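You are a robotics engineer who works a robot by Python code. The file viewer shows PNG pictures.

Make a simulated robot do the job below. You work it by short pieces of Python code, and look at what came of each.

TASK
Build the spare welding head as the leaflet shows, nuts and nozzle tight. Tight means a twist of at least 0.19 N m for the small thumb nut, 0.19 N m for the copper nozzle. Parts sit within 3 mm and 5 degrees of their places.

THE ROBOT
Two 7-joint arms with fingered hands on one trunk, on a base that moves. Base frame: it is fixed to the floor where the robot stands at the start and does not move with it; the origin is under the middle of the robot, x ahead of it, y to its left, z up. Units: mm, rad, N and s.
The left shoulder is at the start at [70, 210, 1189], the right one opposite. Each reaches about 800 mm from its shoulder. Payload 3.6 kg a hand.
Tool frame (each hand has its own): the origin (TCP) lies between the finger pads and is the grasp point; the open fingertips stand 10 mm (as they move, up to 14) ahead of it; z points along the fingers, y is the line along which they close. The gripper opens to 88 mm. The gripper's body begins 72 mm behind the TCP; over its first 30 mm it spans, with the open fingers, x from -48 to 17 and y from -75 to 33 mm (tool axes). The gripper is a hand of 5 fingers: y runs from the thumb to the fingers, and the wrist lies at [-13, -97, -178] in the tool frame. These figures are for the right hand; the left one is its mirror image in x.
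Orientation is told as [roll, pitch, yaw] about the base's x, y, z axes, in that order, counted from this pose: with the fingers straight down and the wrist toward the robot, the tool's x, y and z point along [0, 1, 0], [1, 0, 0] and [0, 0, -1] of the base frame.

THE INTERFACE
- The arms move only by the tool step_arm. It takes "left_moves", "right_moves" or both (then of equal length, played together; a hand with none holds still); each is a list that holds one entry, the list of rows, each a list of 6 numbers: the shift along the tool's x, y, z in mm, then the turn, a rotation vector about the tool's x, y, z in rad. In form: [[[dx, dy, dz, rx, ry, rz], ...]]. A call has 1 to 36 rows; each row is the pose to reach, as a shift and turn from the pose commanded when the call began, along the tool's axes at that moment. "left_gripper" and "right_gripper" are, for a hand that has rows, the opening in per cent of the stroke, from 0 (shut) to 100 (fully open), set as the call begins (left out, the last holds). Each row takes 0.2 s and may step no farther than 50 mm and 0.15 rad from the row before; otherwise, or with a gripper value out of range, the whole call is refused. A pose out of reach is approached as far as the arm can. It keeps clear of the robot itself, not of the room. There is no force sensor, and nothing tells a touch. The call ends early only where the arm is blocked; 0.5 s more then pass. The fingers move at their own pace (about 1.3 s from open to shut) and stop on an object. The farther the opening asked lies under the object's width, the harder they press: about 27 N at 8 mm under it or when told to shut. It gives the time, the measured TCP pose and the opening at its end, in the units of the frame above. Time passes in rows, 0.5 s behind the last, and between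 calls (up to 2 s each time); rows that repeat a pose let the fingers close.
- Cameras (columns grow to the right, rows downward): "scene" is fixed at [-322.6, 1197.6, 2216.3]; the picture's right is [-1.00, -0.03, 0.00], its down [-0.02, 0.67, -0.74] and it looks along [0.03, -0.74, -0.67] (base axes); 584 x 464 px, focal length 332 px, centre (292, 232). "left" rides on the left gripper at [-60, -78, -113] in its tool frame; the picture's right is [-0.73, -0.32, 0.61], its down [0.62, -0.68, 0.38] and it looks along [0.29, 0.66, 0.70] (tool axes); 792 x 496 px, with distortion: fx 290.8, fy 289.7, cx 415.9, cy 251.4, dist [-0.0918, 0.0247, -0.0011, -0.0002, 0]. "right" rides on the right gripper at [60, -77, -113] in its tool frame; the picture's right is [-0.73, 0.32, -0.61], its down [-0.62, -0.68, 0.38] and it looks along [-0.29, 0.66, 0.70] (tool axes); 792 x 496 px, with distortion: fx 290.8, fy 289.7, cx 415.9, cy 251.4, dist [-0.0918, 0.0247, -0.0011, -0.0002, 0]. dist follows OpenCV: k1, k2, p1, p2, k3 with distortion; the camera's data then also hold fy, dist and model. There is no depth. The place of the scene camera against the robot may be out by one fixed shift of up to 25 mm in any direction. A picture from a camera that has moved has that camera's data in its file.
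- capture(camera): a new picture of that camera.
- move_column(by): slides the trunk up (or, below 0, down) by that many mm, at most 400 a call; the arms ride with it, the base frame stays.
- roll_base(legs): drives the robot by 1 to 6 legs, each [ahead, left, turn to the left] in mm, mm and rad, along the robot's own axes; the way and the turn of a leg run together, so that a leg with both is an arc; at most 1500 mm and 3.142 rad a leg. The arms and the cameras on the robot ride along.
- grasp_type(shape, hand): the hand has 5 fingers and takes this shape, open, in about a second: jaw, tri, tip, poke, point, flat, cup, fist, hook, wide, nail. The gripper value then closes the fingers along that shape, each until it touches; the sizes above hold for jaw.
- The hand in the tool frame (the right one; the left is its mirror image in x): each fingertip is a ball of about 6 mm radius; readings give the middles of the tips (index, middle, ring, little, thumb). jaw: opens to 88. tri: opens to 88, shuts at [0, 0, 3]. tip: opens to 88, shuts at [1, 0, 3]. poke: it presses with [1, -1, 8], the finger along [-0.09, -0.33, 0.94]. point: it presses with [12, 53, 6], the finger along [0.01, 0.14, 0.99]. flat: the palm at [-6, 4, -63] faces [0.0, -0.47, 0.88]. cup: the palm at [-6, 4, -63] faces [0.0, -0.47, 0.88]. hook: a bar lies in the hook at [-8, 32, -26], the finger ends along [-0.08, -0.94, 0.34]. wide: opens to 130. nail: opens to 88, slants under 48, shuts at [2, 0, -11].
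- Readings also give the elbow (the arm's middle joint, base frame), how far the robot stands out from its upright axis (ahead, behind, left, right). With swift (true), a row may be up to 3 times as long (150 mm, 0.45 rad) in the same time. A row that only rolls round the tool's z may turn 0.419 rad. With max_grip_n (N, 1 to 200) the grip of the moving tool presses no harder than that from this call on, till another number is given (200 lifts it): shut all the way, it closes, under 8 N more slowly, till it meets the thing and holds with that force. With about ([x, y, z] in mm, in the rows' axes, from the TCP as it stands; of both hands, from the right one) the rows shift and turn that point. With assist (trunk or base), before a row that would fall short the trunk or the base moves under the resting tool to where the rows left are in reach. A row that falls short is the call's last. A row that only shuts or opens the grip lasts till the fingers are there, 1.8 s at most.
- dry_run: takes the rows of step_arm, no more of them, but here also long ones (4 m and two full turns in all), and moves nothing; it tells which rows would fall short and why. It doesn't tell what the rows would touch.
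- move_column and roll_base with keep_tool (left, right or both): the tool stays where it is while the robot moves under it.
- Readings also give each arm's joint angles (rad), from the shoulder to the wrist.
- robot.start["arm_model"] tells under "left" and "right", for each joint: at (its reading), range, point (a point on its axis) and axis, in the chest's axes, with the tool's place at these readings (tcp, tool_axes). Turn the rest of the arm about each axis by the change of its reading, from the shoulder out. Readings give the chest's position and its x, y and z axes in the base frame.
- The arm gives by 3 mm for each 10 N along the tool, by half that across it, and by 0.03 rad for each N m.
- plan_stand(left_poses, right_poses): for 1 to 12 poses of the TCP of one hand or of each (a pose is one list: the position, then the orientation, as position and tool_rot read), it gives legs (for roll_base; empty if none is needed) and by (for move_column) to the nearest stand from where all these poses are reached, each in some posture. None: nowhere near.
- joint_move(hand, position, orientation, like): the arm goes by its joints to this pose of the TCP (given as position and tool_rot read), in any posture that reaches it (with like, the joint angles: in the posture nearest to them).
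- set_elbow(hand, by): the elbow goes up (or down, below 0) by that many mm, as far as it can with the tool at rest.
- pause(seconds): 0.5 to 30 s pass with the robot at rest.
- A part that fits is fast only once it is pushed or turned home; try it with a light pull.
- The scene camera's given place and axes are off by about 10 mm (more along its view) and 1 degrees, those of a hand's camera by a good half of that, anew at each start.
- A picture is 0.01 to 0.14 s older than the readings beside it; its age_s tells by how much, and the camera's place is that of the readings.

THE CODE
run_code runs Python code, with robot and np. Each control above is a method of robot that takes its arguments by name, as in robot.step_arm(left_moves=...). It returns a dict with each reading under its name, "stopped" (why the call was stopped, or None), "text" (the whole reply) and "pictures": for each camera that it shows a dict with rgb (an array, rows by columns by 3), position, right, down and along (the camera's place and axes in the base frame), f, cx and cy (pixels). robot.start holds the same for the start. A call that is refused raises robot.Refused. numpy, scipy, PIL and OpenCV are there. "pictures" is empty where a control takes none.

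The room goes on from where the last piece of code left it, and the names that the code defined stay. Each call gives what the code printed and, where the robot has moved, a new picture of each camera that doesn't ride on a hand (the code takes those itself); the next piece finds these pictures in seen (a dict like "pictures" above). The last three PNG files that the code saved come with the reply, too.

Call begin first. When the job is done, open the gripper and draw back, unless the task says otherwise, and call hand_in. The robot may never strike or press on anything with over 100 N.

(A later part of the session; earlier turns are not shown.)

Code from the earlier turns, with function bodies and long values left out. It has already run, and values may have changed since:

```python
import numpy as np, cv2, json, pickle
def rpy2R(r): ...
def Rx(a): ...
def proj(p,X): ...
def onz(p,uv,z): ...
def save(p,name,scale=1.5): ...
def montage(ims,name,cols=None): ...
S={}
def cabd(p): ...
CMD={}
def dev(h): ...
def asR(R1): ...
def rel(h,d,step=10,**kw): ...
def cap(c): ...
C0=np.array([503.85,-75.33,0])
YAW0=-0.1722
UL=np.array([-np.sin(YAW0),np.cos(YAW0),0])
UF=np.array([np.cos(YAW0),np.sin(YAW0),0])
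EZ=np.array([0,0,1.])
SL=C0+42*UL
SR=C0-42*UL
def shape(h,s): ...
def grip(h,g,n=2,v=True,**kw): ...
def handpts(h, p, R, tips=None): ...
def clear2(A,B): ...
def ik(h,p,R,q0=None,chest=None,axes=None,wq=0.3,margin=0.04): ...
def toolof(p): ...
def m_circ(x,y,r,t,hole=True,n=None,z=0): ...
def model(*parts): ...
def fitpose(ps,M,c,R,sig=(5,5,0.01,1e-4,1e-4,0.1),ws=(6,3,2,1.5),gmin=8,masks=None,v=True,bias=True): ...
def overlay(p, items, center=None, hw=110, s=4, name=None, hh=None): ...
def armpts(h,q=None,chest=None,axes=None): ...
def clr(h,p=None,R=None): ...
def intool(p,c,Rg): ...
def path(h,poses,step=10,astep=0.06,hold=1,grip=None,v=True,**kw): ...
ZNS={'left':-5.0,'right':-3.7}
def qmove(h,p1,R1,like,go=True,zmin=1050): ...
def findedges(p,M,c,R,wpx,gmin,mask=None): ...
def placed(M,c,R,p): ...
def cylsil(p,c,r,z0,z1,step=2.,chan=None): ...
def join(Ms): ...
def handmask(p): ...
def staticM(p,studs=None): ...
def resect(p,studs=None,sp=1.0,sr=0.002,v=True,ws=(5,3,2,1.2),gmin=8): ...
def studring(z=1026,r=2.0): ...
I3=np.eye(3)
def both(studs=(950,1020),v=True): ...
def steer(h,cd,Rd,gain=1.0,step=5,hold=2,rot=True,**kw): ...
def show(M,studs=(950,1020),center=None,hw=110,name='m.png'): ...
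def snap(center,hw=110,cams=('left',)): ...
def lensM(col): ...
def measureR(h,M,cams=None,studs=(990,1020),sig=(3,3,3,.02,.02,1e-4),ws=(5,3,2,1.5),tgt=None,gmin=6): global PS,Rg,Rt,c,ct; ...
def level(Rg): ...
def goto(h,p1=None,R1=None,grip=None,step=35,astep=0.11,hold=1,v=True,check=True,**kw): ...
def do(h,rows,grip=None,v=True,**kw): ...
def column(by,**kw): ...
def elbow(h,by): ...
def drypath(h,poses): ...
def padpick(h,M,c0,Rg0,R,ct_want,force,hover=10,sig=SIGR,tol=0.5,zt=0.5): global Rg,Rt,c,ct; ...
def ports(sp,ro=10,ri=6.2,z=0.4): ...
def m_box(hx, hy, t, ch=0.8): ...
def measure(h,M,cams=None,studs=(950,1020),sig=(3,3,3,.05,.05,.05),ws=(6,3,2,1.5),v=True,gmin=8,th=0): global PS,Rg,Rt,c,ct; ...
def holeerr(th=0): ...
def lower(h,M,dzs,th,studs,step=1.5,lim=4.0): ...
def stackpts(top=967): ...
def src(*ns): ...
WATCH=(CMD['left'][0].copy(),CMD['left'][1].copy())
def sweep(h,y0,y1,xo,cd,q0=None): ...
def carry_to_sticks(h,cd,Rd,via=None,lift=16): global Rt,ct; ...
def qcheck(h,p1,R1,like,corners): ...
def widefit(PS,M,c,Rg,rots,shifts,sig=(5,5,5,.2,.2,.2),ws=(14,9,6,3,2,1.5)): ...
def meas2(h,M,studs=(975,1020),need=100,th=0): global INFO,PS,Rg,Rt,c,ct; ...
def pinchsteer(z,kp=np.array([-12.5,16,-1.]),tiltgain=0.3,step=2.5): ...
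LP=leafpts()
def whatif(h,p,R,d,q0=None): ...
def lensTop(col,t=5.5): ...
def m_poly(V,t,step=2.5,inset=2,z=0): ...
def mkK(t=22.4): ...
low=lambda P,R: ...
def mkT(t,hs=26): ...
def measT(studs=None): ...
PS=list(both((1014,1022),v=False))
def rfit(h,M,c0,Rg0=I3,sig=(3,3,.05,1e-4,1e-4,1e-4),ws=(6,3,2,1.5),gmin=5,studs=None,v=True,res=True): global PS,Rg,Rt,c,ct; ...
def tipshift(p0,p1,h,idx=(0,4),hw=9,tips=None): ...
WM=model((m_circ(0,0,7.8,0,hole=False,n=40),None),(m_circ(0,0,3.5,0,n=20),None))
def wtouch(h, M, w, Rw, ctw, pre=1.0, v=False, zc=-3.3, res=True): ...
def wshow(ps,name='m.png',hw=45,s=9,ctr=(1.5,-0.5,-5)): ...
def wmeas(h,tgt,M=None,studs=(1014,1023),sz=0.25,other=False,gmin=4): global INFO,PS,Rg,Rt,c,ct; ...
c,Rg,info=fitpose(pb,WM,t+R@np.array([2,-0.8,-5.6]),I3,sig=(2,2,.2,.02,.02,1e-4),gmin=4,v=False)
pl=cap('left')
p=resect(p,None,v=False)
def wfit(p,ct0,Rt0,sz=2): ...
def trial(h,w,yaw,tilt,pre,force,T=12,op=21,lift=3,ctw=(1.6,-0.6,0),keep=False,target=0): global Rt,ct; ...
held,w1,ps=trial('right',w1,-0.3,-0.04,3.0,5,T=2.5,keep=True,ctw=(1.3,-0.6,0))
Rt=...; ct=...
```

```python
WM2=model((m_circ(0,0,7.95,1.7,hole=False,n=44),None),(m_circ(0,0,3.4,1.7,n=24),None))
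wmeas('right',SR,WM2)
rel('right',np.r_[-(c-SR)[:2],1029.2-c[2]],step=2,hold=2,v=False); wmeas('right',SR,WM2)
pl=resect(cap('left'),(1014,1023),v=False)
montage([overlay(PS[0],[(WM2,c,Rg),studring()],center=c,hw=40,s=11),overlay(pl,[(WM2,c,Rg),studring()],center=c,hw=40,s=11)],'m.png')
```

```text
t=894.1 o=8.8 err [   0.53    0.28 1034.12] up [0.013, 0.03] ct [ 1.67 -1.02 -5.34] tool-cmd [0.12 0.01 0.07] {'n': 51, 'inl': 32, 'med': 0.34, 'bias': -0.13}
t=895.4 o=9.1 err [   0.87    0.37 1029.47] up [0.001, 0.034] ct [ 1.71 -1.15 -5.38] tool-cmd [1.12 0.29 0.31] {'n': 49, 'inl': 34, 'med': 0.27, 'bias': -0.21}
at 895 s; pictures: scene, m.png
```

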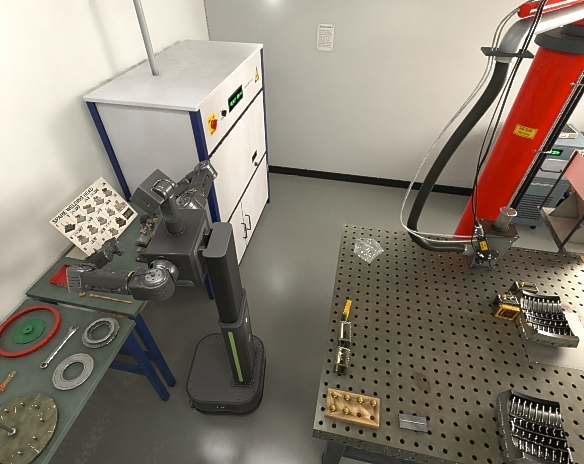

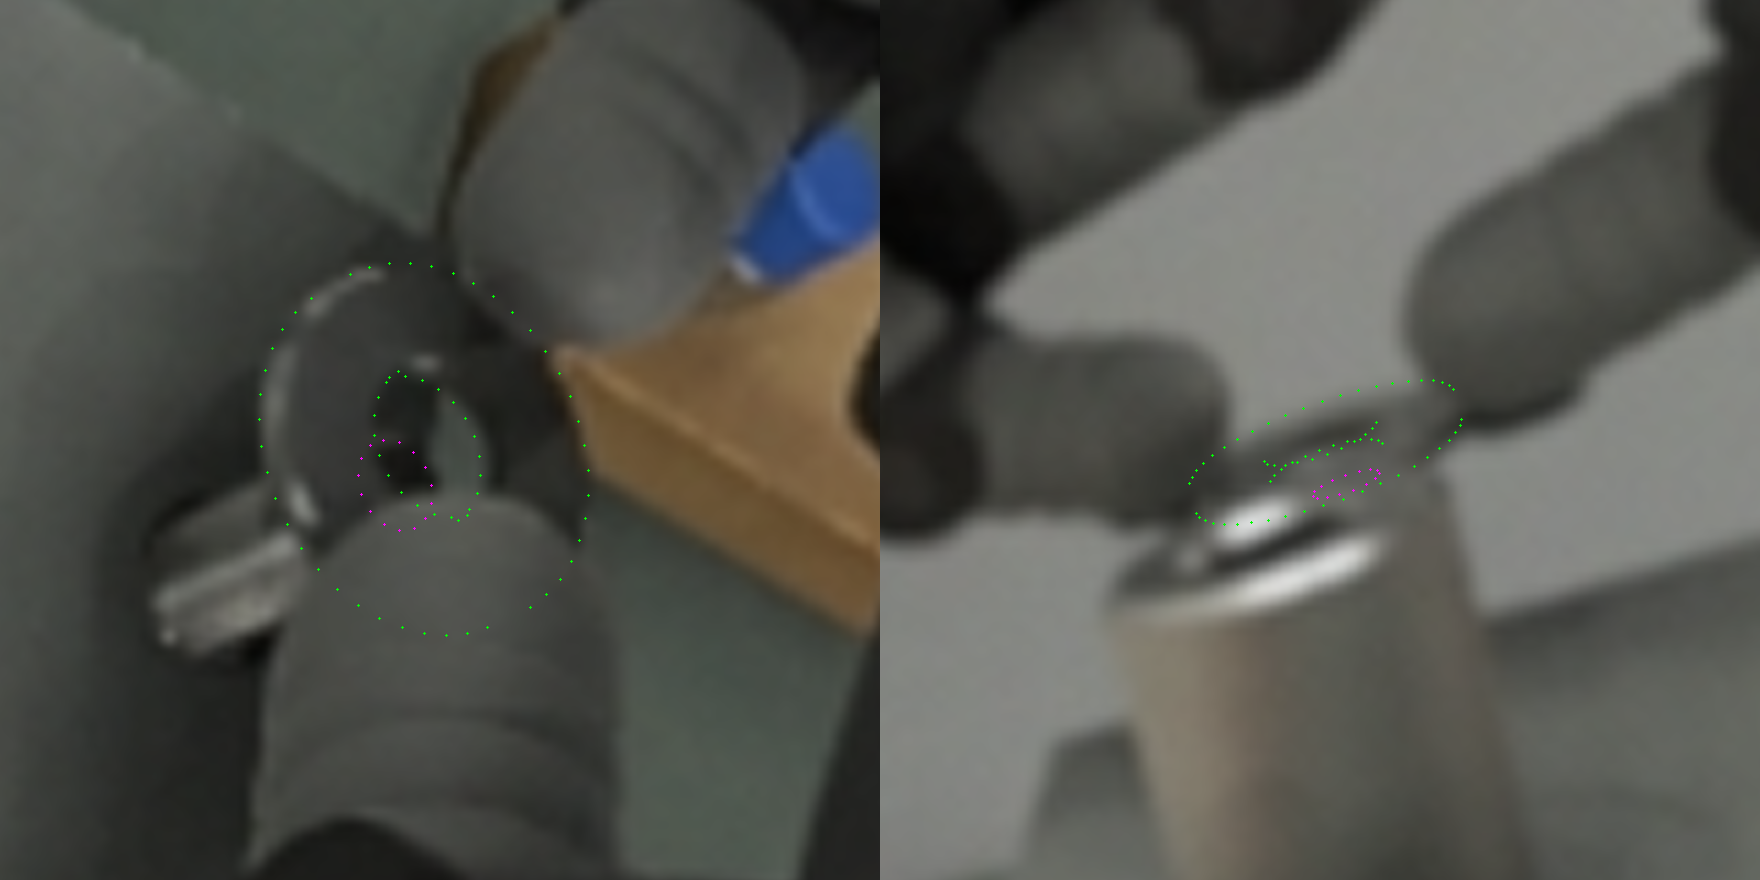

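```python
rel('right',[-1.0,-0.3,-0.8],step=2,hold=2,v=False); wmeas('right',SR,WM2); ims=[]
e=(c-SR)[:2]
if np.linalg.norm(e)>0.9:
    rel('right',np.r_[-0.8*e,0],step=2,hold=2,v=False); wmeas('right',SR,WM2); e=(c-SR)[:2]
if np.linalg.norm(e)<1.0:
    rel('right',np.r_[-0.5*e,-3],step=1,hold=1,v=False); wmeas('right',SR,WM2); ims.append(overlay(PS[0],[(WM2,c,Rg),studring()],center=c,hw=40,s=11))
    if S['right_opening']>5:
        rel('right',[0,0,-5],step=1.5,hold=1,v=False); wmeas('right',SR,WM2,studs=None)
ims.append(overlay(PS[0],[studring()],center=c,hw=40,s=11))
montage(ims,'m.png')
```

```text
t=896.1 o=9.3 err [  -1.05   -0.95 1028.29] up [0.02, 0.024] ct [ 1.2  -1.07 -5.39] tool-cmd [ 0.27 -0.21 -0.08] {'n': 47, 'inl': 31, 'med': 0.34, 'bias': -0.04}
t=896.9 o=9.2 err [   0.11   -0.22 1029.27] up [0.02, 0.028] ct [ 1.28 -0.96 -5.35] tool-cmd [ 0.46 -0.29  0.93] {'n': 54, 'inl': 32, 'med': 0.32, 'bias': -0.19}
t=898.2 o=9.3 err [  -0.05    0.22 1026.25] up [0.026, 0.019] ct [ 1.37 -0.85 -5.32] tool-cmd [ 0.23 -0.01  0.94] {'n': 45, 'inl': 24, 'med': 0.37, 'bias': -0.11}
t=899.3 o=9.4 err [  -0.23    0.11 1021.32] up [0.022, 0.003] ct [ 1.07 -1.14 -5.32] tool-cmd [0.4  0.09 1.01] {'n': 52, 'inl': 29, 'med': 0.44, 'bias': 0.17}
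at 899 s; pictures: scene, m.png
```

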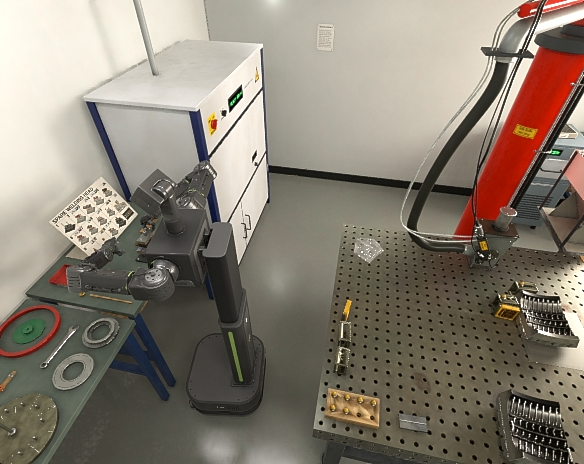

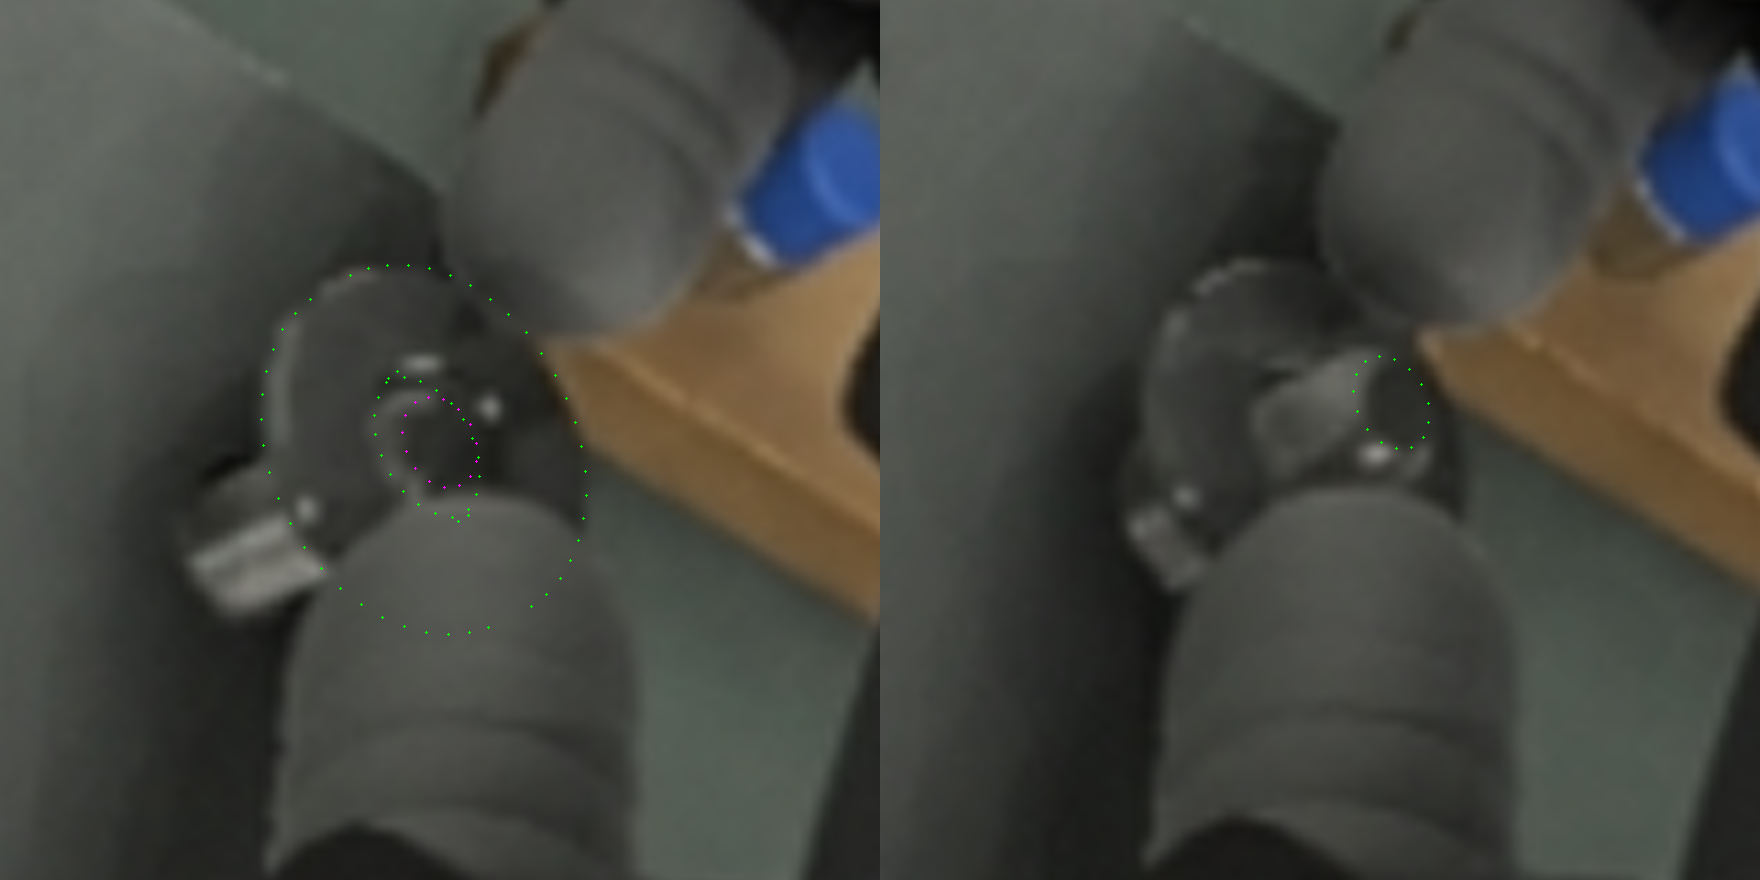

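```python
rel('right',[0,0,-5.5],step=2,hold=1,v=False)
grip('right',21/0.88,n=2)
rel('right',[0,0,22],step=6,hold=0,v=False); rel('right',[0,0,12],step=12,hold=1,v=False)
p=resect(cap('right'),(1016,1023),v=False); r=fitpose(p,WM2,SR+EZ*1013.5,I3,sig=(1,1,1,.02,.02,1e-4),gmin=4,v=False); print(r[0]-SR,r[2])
overlay(p,[studring()],center=SR+EZ*1015,hw=60,s=8,name='m.png')
```

```text
open 20.7 [[2.6, 16.7, -10.3], [-8.4, -3.7, -40.7], [-20.5, -5.5, -48.5], [-31.6, -7.3, -53.2], [1.3, -17.0, -11.8]] dev [-0.3 -0.7  0.6]
[   0.12   -0.11 1013.49] {'n': 60, 'inl': 33, 'med': 0.38, 'bias': -0.41}
at 904 s; pictures: scene, m.png
```

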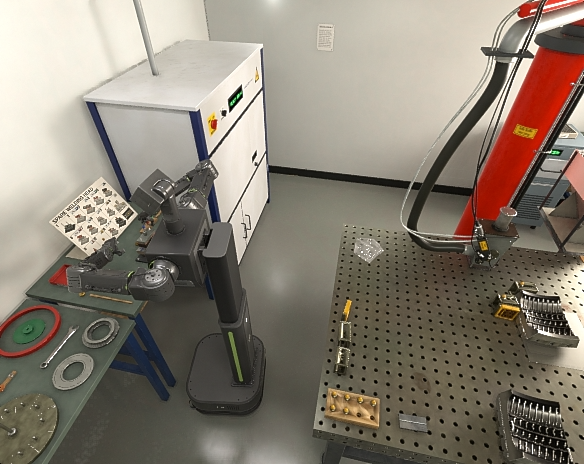

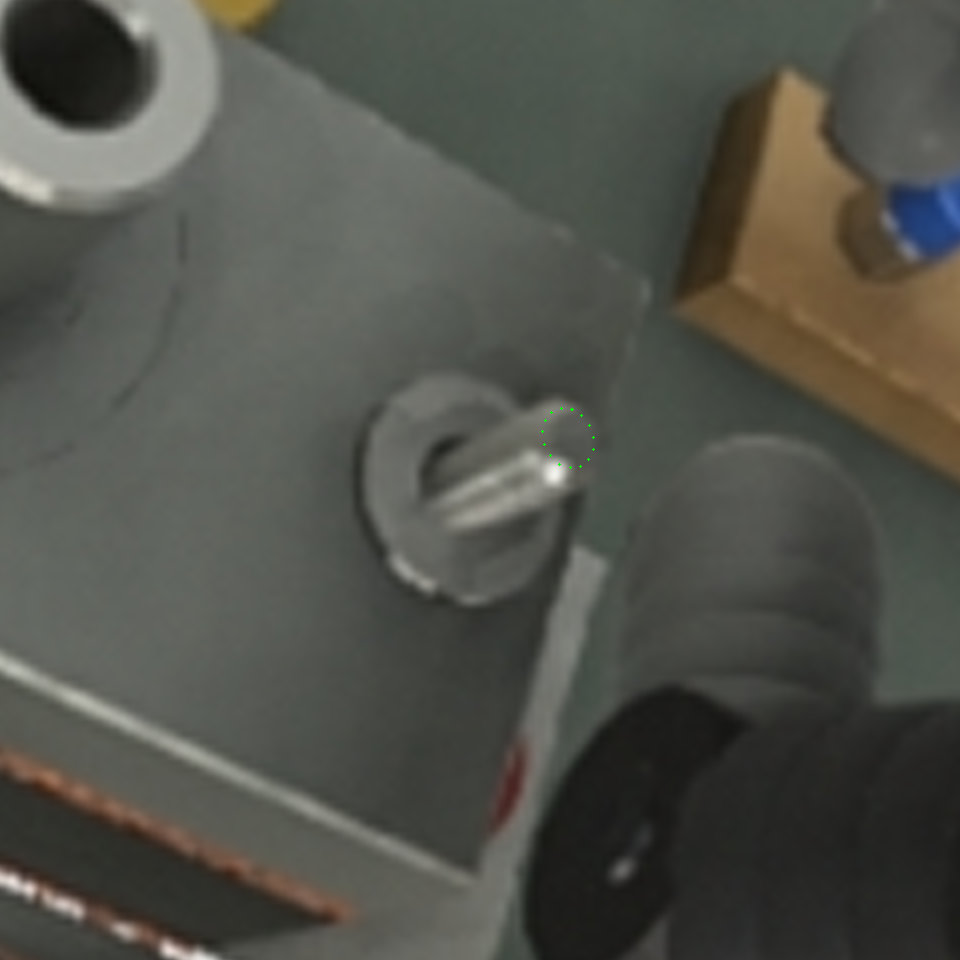

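```python
rel('right',[0,0,55],step=25,hold=0,v=False)
goto('left',WATCH[0]+[-20,140,10],step=35,v=False)
w2=np.array([723.8,-94.7,881.7])
for yw in (-1.4,-1.2,-1.0,-0.8,-0.5):
    print(yw,clr('right',w2-EZ*5.5,[0,0,yw]))
print(clr('right',SL+EZ*1016,[0,0,0.63]))
```

```text
-1.4 {'arm_stud': 56, 'hand_stud': 128, 'leaf': 18, 'other': 114, 'cab': 374, 'ik': 0.0, 'q': [1.11, 0.47, -1.5, 0.75, 0.72, -1.34, 1.92]}
-1.2 {'arm_stud': 48, 'hand_stud': 109, 'leaf': 13, 'other': 112, 'cab': 346, 'ik': 0.0, 'q': [1.05, 0.56, -1.41, 0.91, 0.61, -1.28, 1.79]}
-1.0 {'arm_stud': 43, 'hand_stud': 92, 'leaf': 8, 'other': 115, 'cab': 323, 'ik': 0.0, 'q': [1.03, 0.64, -1.41, 1.03, 0.58, -1.19, 1.67]}
-0.8 {'arm_stud': 44, 'hand_stud': 78, 'leaf': 5, 'other': 124, 'cab': 304, 'ik': 0.0, 'q': [1.01, 0.7, -1.41, 1.1, 0.58, -1.07, 1.53]}
-0.5 {'arm_stud': 42, 'hand_stud': 66, 'leaf': 1, 'other': 146, 'cab': 283, 'ik': 0.0, 'q': [1.0, 0.78, -1.41, 1.16, 0.62, -0.87, 1.26]}
{'arm_stud': 78, 'hand_stud': 7, 'leaf': 254, 'other': 152, 'cab': 144, 'ik': 0.0, 'q': [1.02, 1.56, -1.39, 2.19, 1.32, -0.63, 0.05]}
at 907 s; pictures: scene
```

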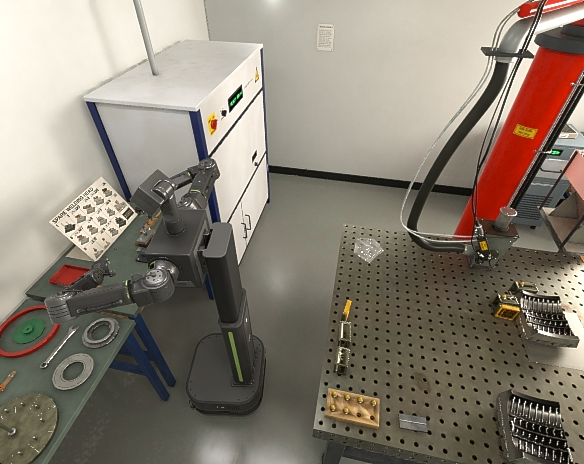

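```python
goto('right',[640,-110,1090],[0,0,-0.6]); print(clr('right'))
goto('right',[700,-95,980],[0,0,-1.1]); print(clr('right'))
elbow('right',50)
goto('right',np.r_[w2[:2],905],rpy2R([0,0,-1.25])@Rx(-0.04),step=20,hold=2); print(clr('right'))
p=cap('right'); save(p,'r.png'); save(cap('left'),'l.png')
```

```text
t=908 r p=[638.4, -109.2, 1090.4] r=[0.004, -0.001, -0.6] dev=[-1.6, 0.8, 0.4] [3, -3, 0] open=20.8 q=[1.24, 1.22, -1.27, 1.89, 0.84, -1.4, 1.31] cab=260
{'arm_stud': 161, 'hand_stud': 135, 'leaf': 176, 'other': 189, 'cab': 189}
t=910 r p=[701.7, -94.1, 979.1] r=[-0.001, 0.0, -1.099] dev=[1.7, 0.9, -0.9] [0, 1, 1] open=20.8 q=[1.41, 0.81, -1.78, 1.4, 0.86, -1.38, 1.88] cab=349
{'arm_stud': 117, 'hand_stud': 125, 'leaf': 81, 'other': 130, 'cab': 280}
right cmd-meas [-1.05 -1.53  1.24] [-6.62  5.81 -3.66] rms 0.49296584957662926
t=911 r p=[701.8, -94.2, 978.7] r=[0.001, 0.001, -1.099] dev=[1.0, 1.5, -1.2] [7, -6, 4] open=20.8 q=[1.59, 0.72, -2.17, 1.36, 1.02, -1.19, 2.02] cab=368 [419.6, -129.8, 1308.2] None
t=913 r p=[723.5, -92.6, 904.9] r=[0.003, -0.039, -1.247] dev=[-0.3, 2.1, -0.1] [2, -3, 3] open=20.8 q=[1.36, 0.5, -2.11, 0.94, 1.05, -1.14, 2.06] cab=435
{'arm_stud': 99, 'hand_stud': 118, 'leaf': 30, 'other': 105, 'cab': 364}
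at 913 s; pictures: scene, r.png, l.png
```

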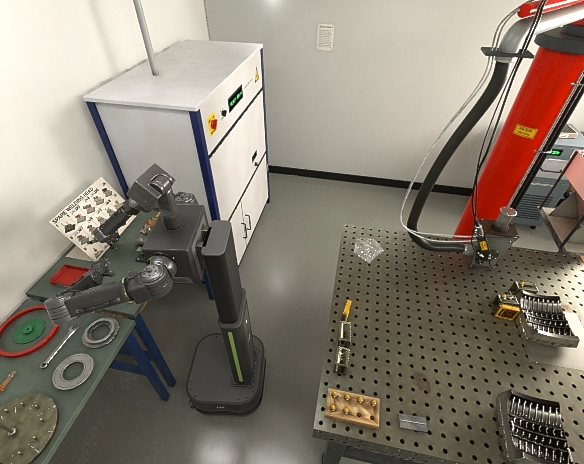

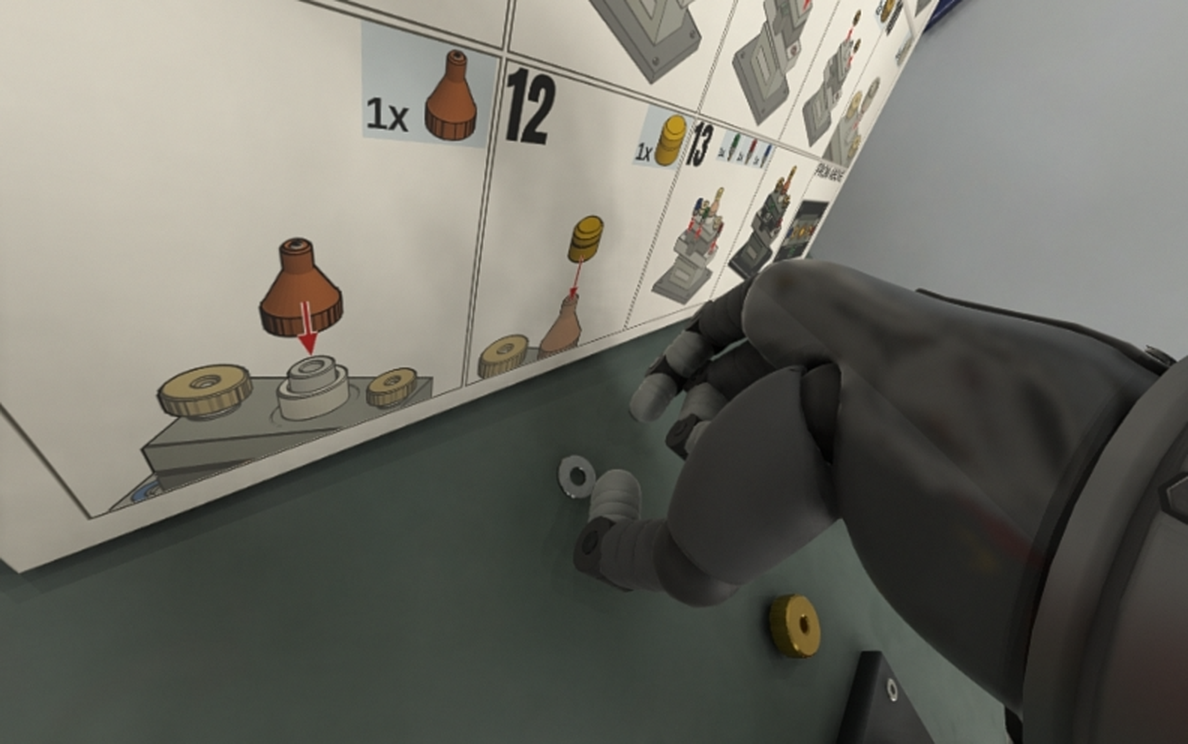

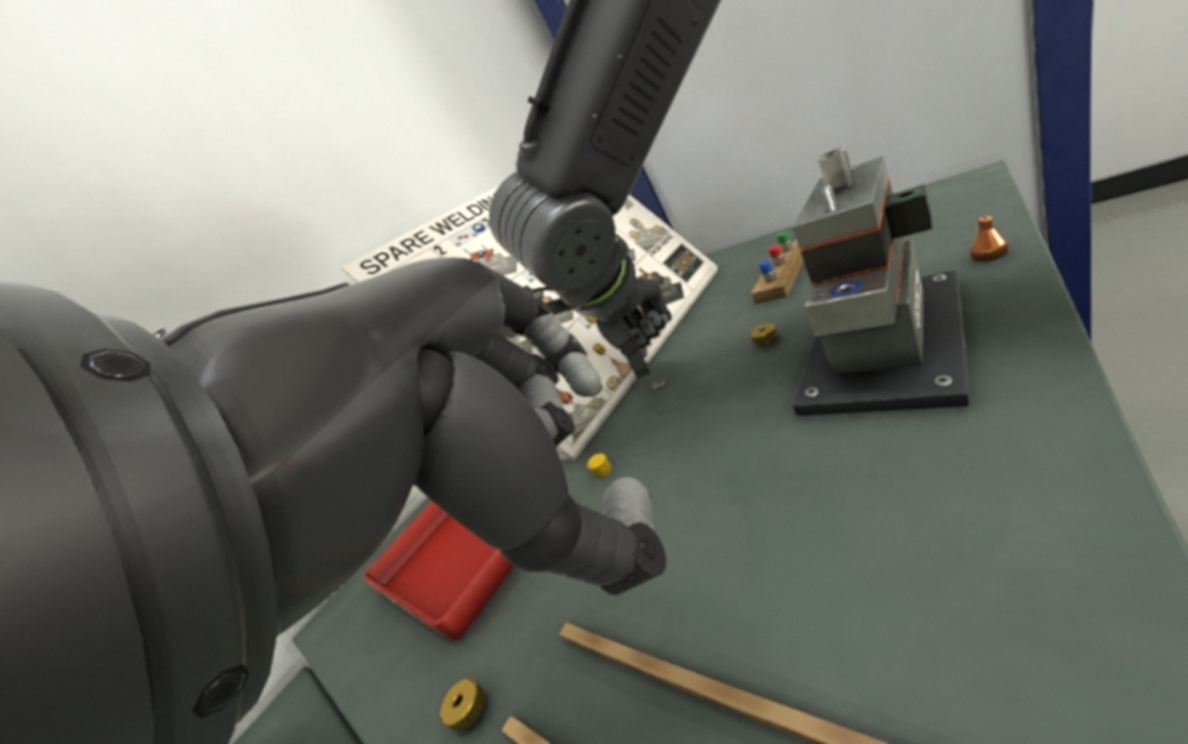

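```python
def fullstack():
    P=[C0+a*UL+b*UF+EZ*z for a in range(-44,45,11) for b in (-16,0,16) for z in (985,1004)]+[C0+a*UL+b*UF+EZ*959 for a in range(-71,72,10) for b in(-16,0,16)]+[C0-UF*x+a*UL+EZ*985 for x in(30,40) for a in(-4,4)]
    r=[8.]*len(P); P+=[C0+EZ*z for z in (1015,1020,1025,1029,1031)]; r+=[9.5]*5
    return np.array(P),np.array(r)
FS=fullstack()
Ry_=lambda y:rpy2R([0,0,y])@Rx(-0.04)
ROUTE2=[([724,-95,902],Ry_(-1.25)),([685,-80,925],Ry_(-0.95)),([620,-55,1000],Ry_(-0.2)),([575,-38,1046],Ry_(0.3)),([511,-34,1046],Ry_(0.63))]
print(drypath('right',ROUTE2),[round(clear2(handpts('right',np.array(a,float),b),FS)) for a,b in ROUTE2],[round(clear2(handpts('right',SL+EZ*z,Ry_(0.63)),(FS[0][-5:],FS[1][-5:]))) for z in (1030,1020,1012)])
w2=fitpose(p,WM,w2,I3,sig=(3,3,.05,1e-4,1e-4,1e-4),gmin=5,v=False)[0]; print(w2)
held,w2,ps=trial('right',w2,-1.25,-0.04,3.0,5,T=4,keep=True,ctw=(1.3,-0.6,0)); print(held,clr('right')); wshow(ps,s=5)
```

```text
every row is in reach [105, 67, 48, 43, 26] [17, 14, 13]
[724.04 -94.65 881.7 ]
down ct [ 1.2  -0.44 -6.5 ] dev [0.6 1.4 4.6]
   shut 922.8 o 12.3 duv [-0.7  2.5] ct [ 1.1  -1.86 -6.58] n [-0.01  0.04] 36
   lift 923.9 o 8.8 duv [-1.7  2.6] ct [ 0.85 -1.31 -5.23] n [0.02 0.04] 34
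   wait 925.6 o 8.9 duv [-2.   3.3] ct [ 0.42 -1.13 -4.36] n [0.06 0.06] 35
   wait 927.3 o 8.9 duv [-2.   3.4] ct [ 0.97 -1.89 -5.44] n [0.04 0.05] 33
True {'arm_stud': 78, 'hand_stud': 110, 'leaf': 19, 'other': 104, 'cab': 380}
at 927 s; pictures: scene, m.png
```

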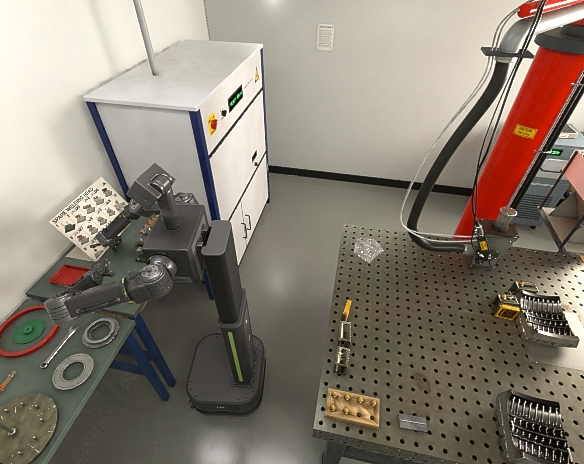

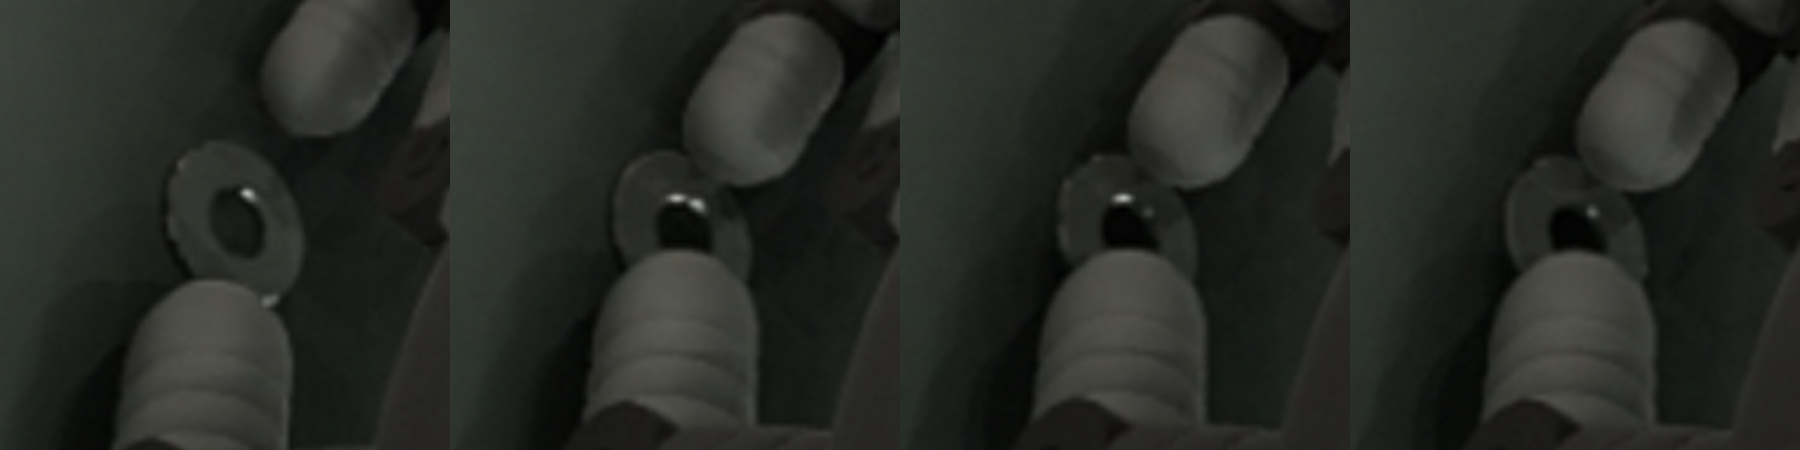

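```python
c1,R1,info=wfit(ps[-1],np.array([1,-1.5,-5.3]),Rt,sz=0.2); ct,Rt=intool(ps[-1],c1,R1); print(ct)
P0,Rc=CMD['right']; Re=Ry_(0.63); pS=SL+EZ*1034-Re@ct
path('right',[(P0+EZ*8,None,4),(ROUTE2[0][0],None,8),(ROUTE2[1][0],ROUTE2[1][1],9)],astep=0.08,hold=0,v=False); print(S['right_opening'])
if S['right_opening']>5:
    path('right',[(ROUTE2[2][0],ROUTE2[2][1],10),(ROUTE2[3][0],ROUTE2[3][1],10),(np.r_[pS[:2],1044],Re,10)],astep=0.08,hold=0,v=False); print(S['right_opening'])
if S['right_opening']>5:
    path('right',[(pS,None,4)],hold=2); okw=wmeas('right',SL,WM2)
    montage([overlay(PS[0],[(WM2,c,Rg),studring()],center=c,hw=50,s=9)],'m.png'); print(clr('right'))
else: save(cap('right'),'r.png')
```

```text
[ 0.91 -1.82 -5.33]
8.8
8.8
t=938 r p=[512.7, -34.6, 1029.0] r=[-0.001, -0.051, 0.63] dev=[-0.5, -1.1, 0.3] [6, -9, 0] open=8.8 q=[1.7, 1.56, -2.14, 2.17, 1.26, -0.51, 0.06] cab=214
t=937.7 o=8.8 err [  -1.37   -0.14 1034.14] up [-0.042, 0.04] ct [ 1.24 -1.37 -5.34] tool-cmd [-1.48 -0.63  0.13] {'n': 55, 'inl': 34, 'med': 0.32, 'bias': -0.6}
{'arm_stud': 88, 'hand_stud': 8, 'leaf': 260, 'other': 155, 'cab': 145}
at 938 s; pictures: scene, m.png
```

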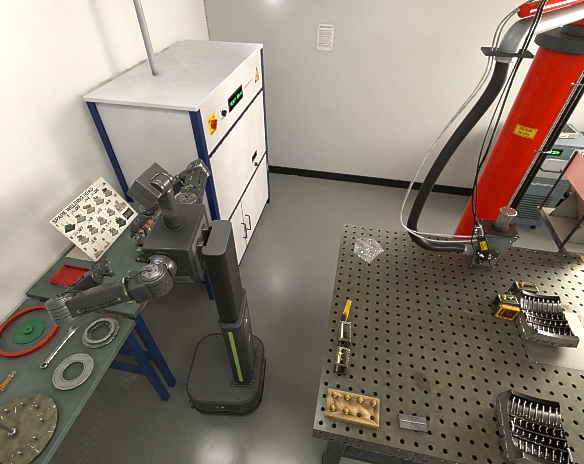

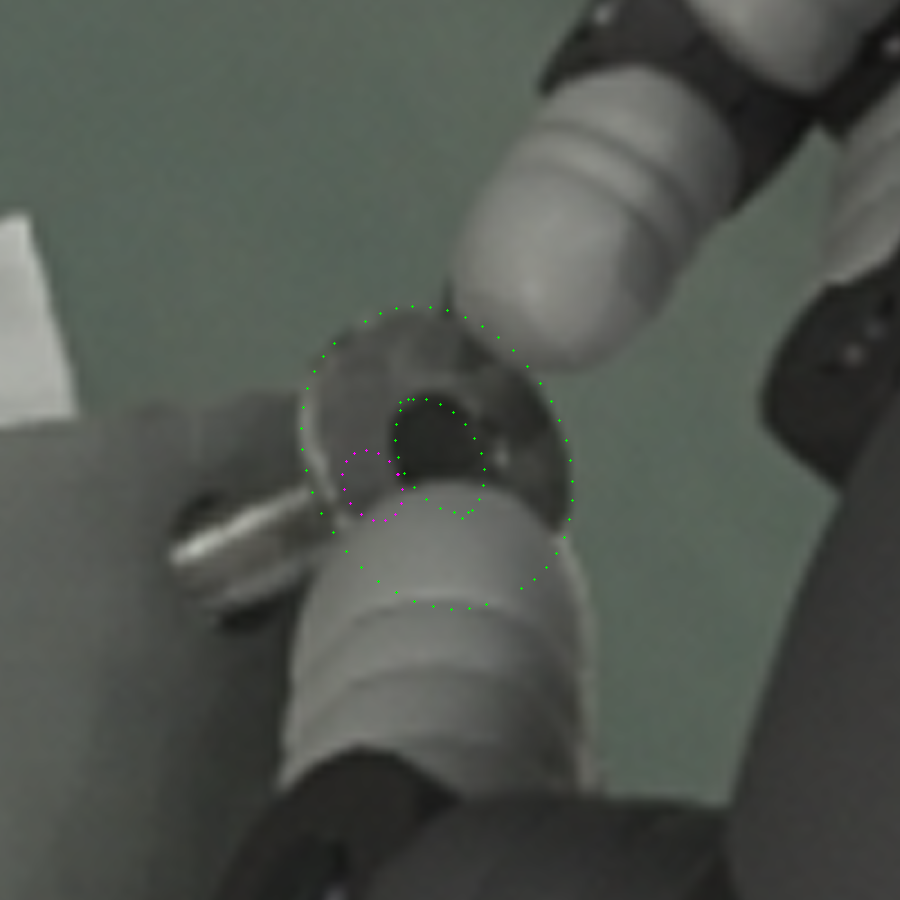

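```python
def place_on_stud(h,tgt,M,z0=1029.0):
    for k in range(5):
        e=(c-tgt)[:2]
        if k and np.linalg.norm(e)<0.65: break
        rel(h,np.r_[-(1.0 if k==0 else 0.7)*e,z0-c[2]],step=2,hold=2,v=False)
        if not wmeas(h,tgt,M): return False
    e=(c-tgt)[:2]
    if np.linalg.norm(e)>0.9: return False
    rel(h,np.r_[-0.5*e,-3],step=1,hold=1,v=False); wmeas(h,tgt,M)
    return True
ims=[]
if place_on_stud('right',SL,WM2):
    ims.append(overlay(PS[0],[(WM2,c,Rg),studring()],center=c,hw=40,s=11))
    if S['right_opening']>5:
        rel('right',[0,0,-4],step=1.5,hold=1,v=False); wmeas('right',SL,WM2,studs=None)
ims.append(overlay(PS[0],[studring()],center=c,hw=40,s=11))
montage(ims,'m.png')
```

```text
t=938.8 o=8.8 err [  -0.15   -0.23 1027.59] up [-0.014, 0.044] ct [ 1.1  -1.31 -5.33] tool-cmd [-1.76 -0.8  -1.28] {'n': 57, 'inl': 37, 'med': 0.24, 'bias': -0.24}
t=939.9 o=8.8 err [   0.6    -0.76 1025.87] up [-0.033, 0.039] ct [ 0.36 -0.9  -5.34] tool-cmd [-1.84 -1.09 -0.03] {'n': 47, 'inl': 22, 'med': 0.61, 'bias': 0.23}
t=941.1 o=8.8 err [  -0.08   -0.29 1021.6 ] up [-0.037, 0.042] ct [ 1.22 -1.6  -5.38] tool-cmd [-1.44 -0.9  -0.3 ] {'n': 48, 'inl': 25, 'med': 0.46, 'bias': -0.3}
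at 941 s; pictures: scene, m.png
```

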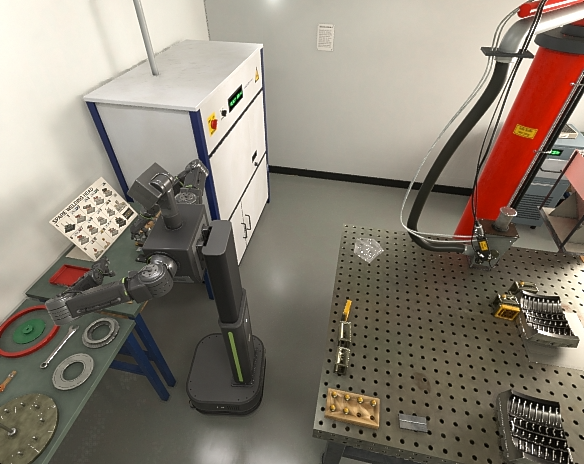

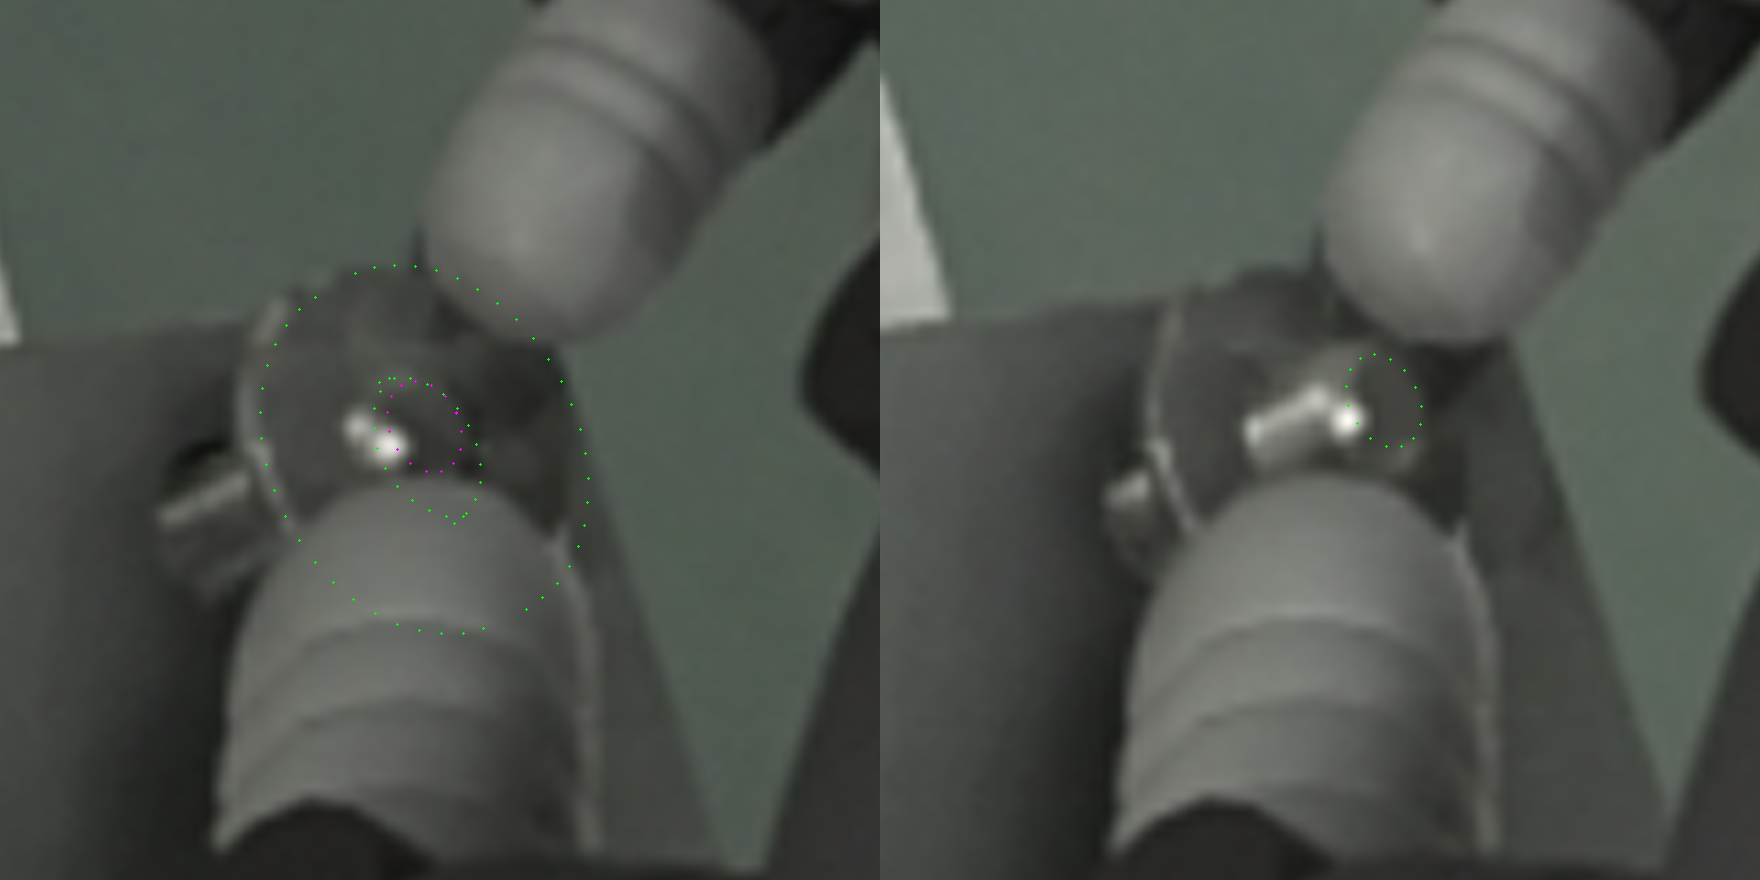

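```python
rel('right',[0,0,-5.5],step=2,hold=1,v=False)
grip('right',20/0.88,n=2)
rel('right',[0,0,24],step=6,hold=0,v=False); rel('right',[0,0,30],step=15,hold=0,v=False)
goto('right',C0+EZ*1085+UF*10,[0,0,0.63],hold=2,v=False)
goto('left',WATCH[0]+EZ*10,WATCH[1],step=35,hold=2,v=False)
PS=list(both((1016,1023),v=False))
for s_ in (SL,SR):
    r=fitpose(PS,WM2,s_+EZ*1013.5,I3,sig=(1,1,1,.02,.02,1e-4),gmin=4,v=False); print(r[0]-s_,r[1][:,2],r[2])
montage([overlay(q,[],center=C0+EZ*1015,hw=110,s=4) for q in PS],'m.png')
```

```text
open 20.7 [[2.0, 15.6, -10.7], [-7.6, -3.0, -39.7], [-20.5, -5.9, -46.1], [-29.9, -6.6, -52.7], [1.9, -16.9, -11.2]] dev [-0.5 -0.8 -0.1]
[   0.74    0.72 1011.37] [-0.02 -0.01  1.  ] {'n': 113, 'inl': 70, 'med': 0.39, 'bias': -0.52}
[   1.53   -0.46 1011.41] [ 0.01 -0.    1.  ] {'n': 82, 'inl': 48, 'med': 0.34, 'bias': -0.15}
at 949 s; pictures: scene, m.png
```

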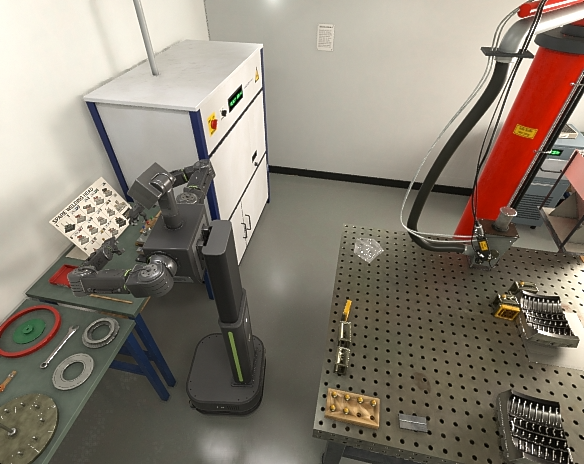

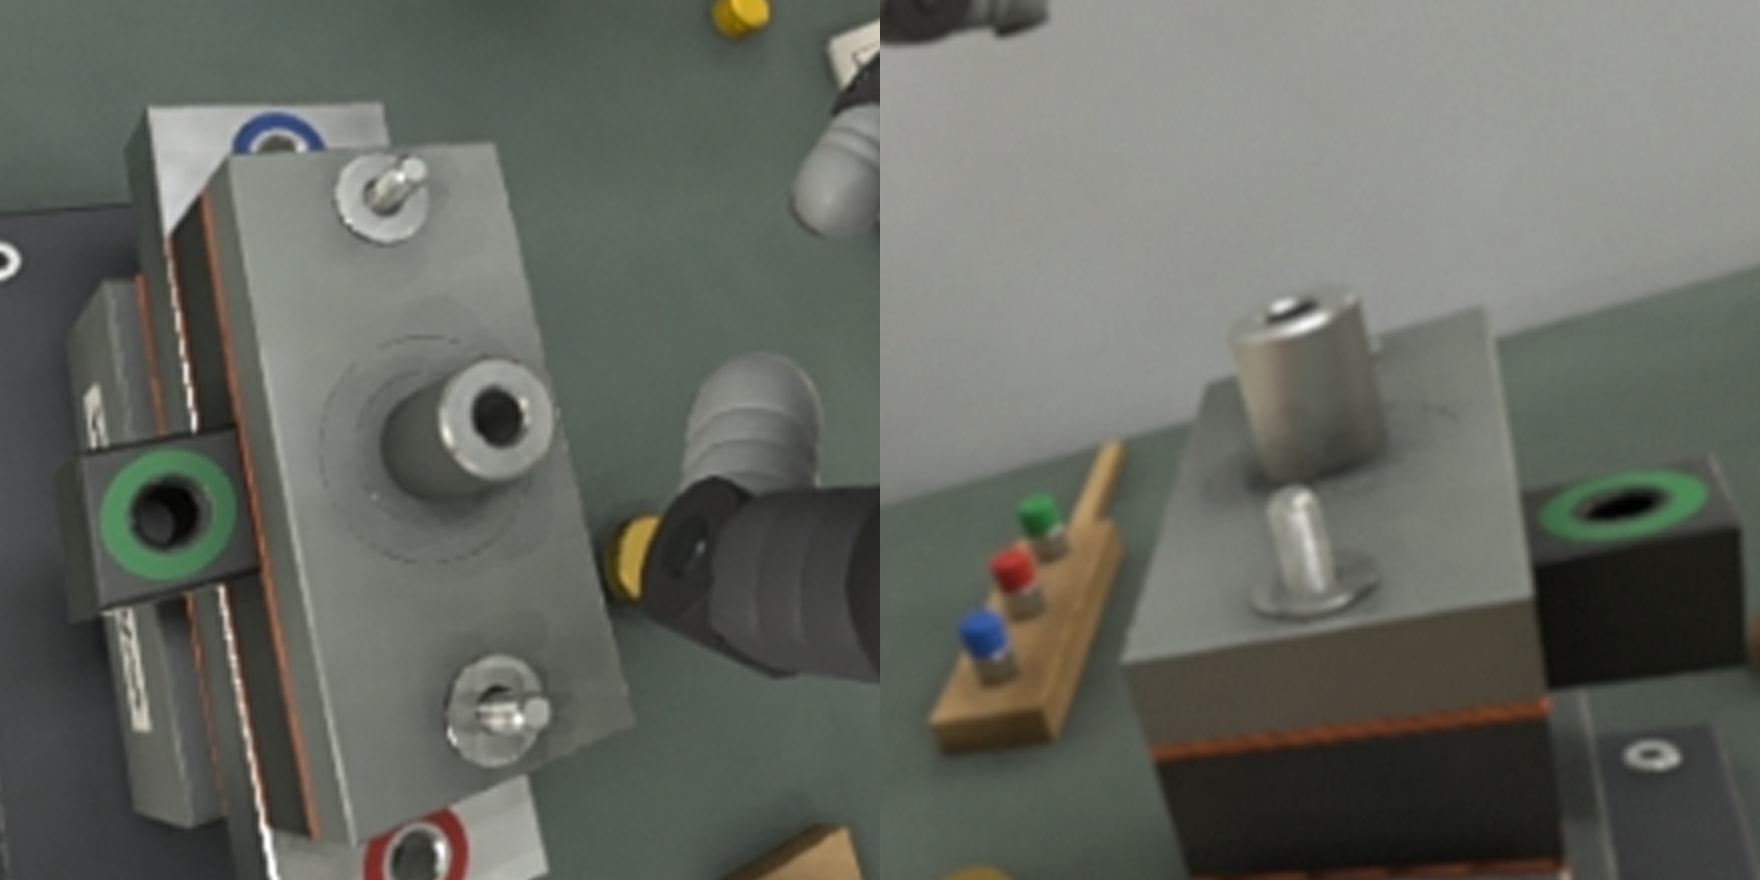

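```python
shape('right','tri'); grip('right',38/0.88,n=2,max_grip_n=10)
def clr2(h,p,R,q0=None):
    R=asR(R); q,e=ik(h,np.array(p,float),R,q0=q0); H=handpts(h,np.array(p,float),R); A=armpts(h,q)
    return dict(e=round(e,1),q=np.round(q,2).tolist(),handFS=round(clear2(H,FS)),armFS=round(clear2(A,FS)),leaf=round(clear2(H,LP)),cab=round(min(cabd(a)-r for a,r in zip(*A))))
n1=np.array([607.6,-130.1,892.5])
for yw in (1.2,1.4,1.6,1.8,-1.3,-1.6): print(yw,clr2('right',n1,[0,0,yw]))
SP=(FS[0][-5:],FS[1][-5:])
for nm,s_ in (('R',SR),('L',SL)):
    print(nm); q0=np.array(S['right_joint angles'])
    for d in (1.2,0.9,0.6,0,-0.6,-0.9,-1.2):
        r=clr2('right',s_+EZ*1024,[0,0,YAW0+d],q0); q0=np.array(r['q']); print('  ',d,r['e'],r['q'],'spigot',round(clear2(handpts('right',s_+EZ*1024,rpy2R([0,0,YAW0+d])),SP)),r['cab'])
```

```text
open 37.4 [[7.1, 25.6, 2.6], [-6.9, 25.2, 3.1], [-20.8, -6.3, -47.1], [-30.1, -6.4, -51.3], [0.1, -25.6, 1.6]] dev [ 0.4 -0.1  0.5]
1.2 {'e': 0.0, 'q': [1.13, 0.98, -1.79, 0.94, 2.54, -0.91, -1.76], 'handFS': 33, 'armFS': 53, 'leaf': 100, 'cab': 234}
1.4 {'e': 0.0, 'q': [1.1, 0.89, -1.71, 0.78, 2.47, -1.11, -1.92], 'handFS': 48, 'armFS': 64, 'leaf': 104, 'cab': 248}
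1.6 {'e': 0.0, 'q': [1.12, 0.78, -1.75, 0.58, 2.47, -1.29, -2.11], 'handFS': 63, 'armFS': 73, 'leaf': 109, 'cab': 252}
1.8 {'e': 4.2, 'q': [1.22, 0.66, -2.22, 0.45, 2.82, -1.37, -2.36], 'handFS': 58, 'armFS': 77, 'leaf': 115, 'cab': 262}
-1.3 {'e': 0.0, 'q': [1.27, 0.89, -1.98, 1.48, 0.79, -1.28, 2.28], 'handFS': 9, 'armFS': 1, 'leaf': 115, 'cab': 257}
-1.6 {'e': 0.0, 'q': [1.4, 0.75, -2.19, 1.35, 1.09, -1.29, 2.49], 'handFS': 24, 'armFS': 17, 'leaf': 123, 'cab': 290}
R
   1.2 0.0 [1.69, 1.6, -2.08, 1.85, 2.07, -0.8, -1.11] spigot -7 140
   0.9 0.0 [1.67, 1.68, -2.07, 1.97, 1.8, -0.64, -0.65] spigot 2 136
   0.6 0.0 [1.68, 1.72, -2.09, 2.09, 1.37, -0.58, -0.04] spigot 11 134
   0 0.0 [1.77, 1.69, -2.22, 2.26, 0.64, -0.86, 1.11] spigot 27 135
   -0.6 0.0 [1.72, 1.48, -2.21, 2.3, 0.57, -1.33, 1.85] spigot 17 150
   -0.9 12.5 [2.01, 1.32, -2.53, 2.23, 0.74, -1.37, 2.18] spigot 7 167
   -1.2 29.5 [1.99, 1.2, -2.53, 2.12, 0.95, -1.37, 2.42] spigot -4 186
L
   1.2 0.0 [1.61, 1.47, -2.03, 2.01, 1.84, -0.65, -0.74] spigot -1 152
   0.9 0.0 [1.6, 1.52, -2.03, 2.12, 1.42, -0.56, -0.14] spigot 9 147
   0.6 0.0 [1.57, 1.53, -2.02, 2.23, 0.95, -0.62, 0.53] spigot 18 145
   0 0.0 [1.48, 1.43, -1.98, 2.35, 0.51, -1.06, 1.45] spigot 10 156
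   -0.6 0.3 [1.96, 1.04, -2.53, 2.33, 0.7, -1.37, 2.29] spigot -1 217
   -0.9 14.2 [1.98, 0.92, -2.53, 2.24, 0.94, -1.37, 2.51] spigot 2 242
   -1.2 20.9 [1.98, 0.81, -2.53, 2.13, 1.18, -1.37, 2.72] spigot -7 269
at 952 s; pictures: scene
```

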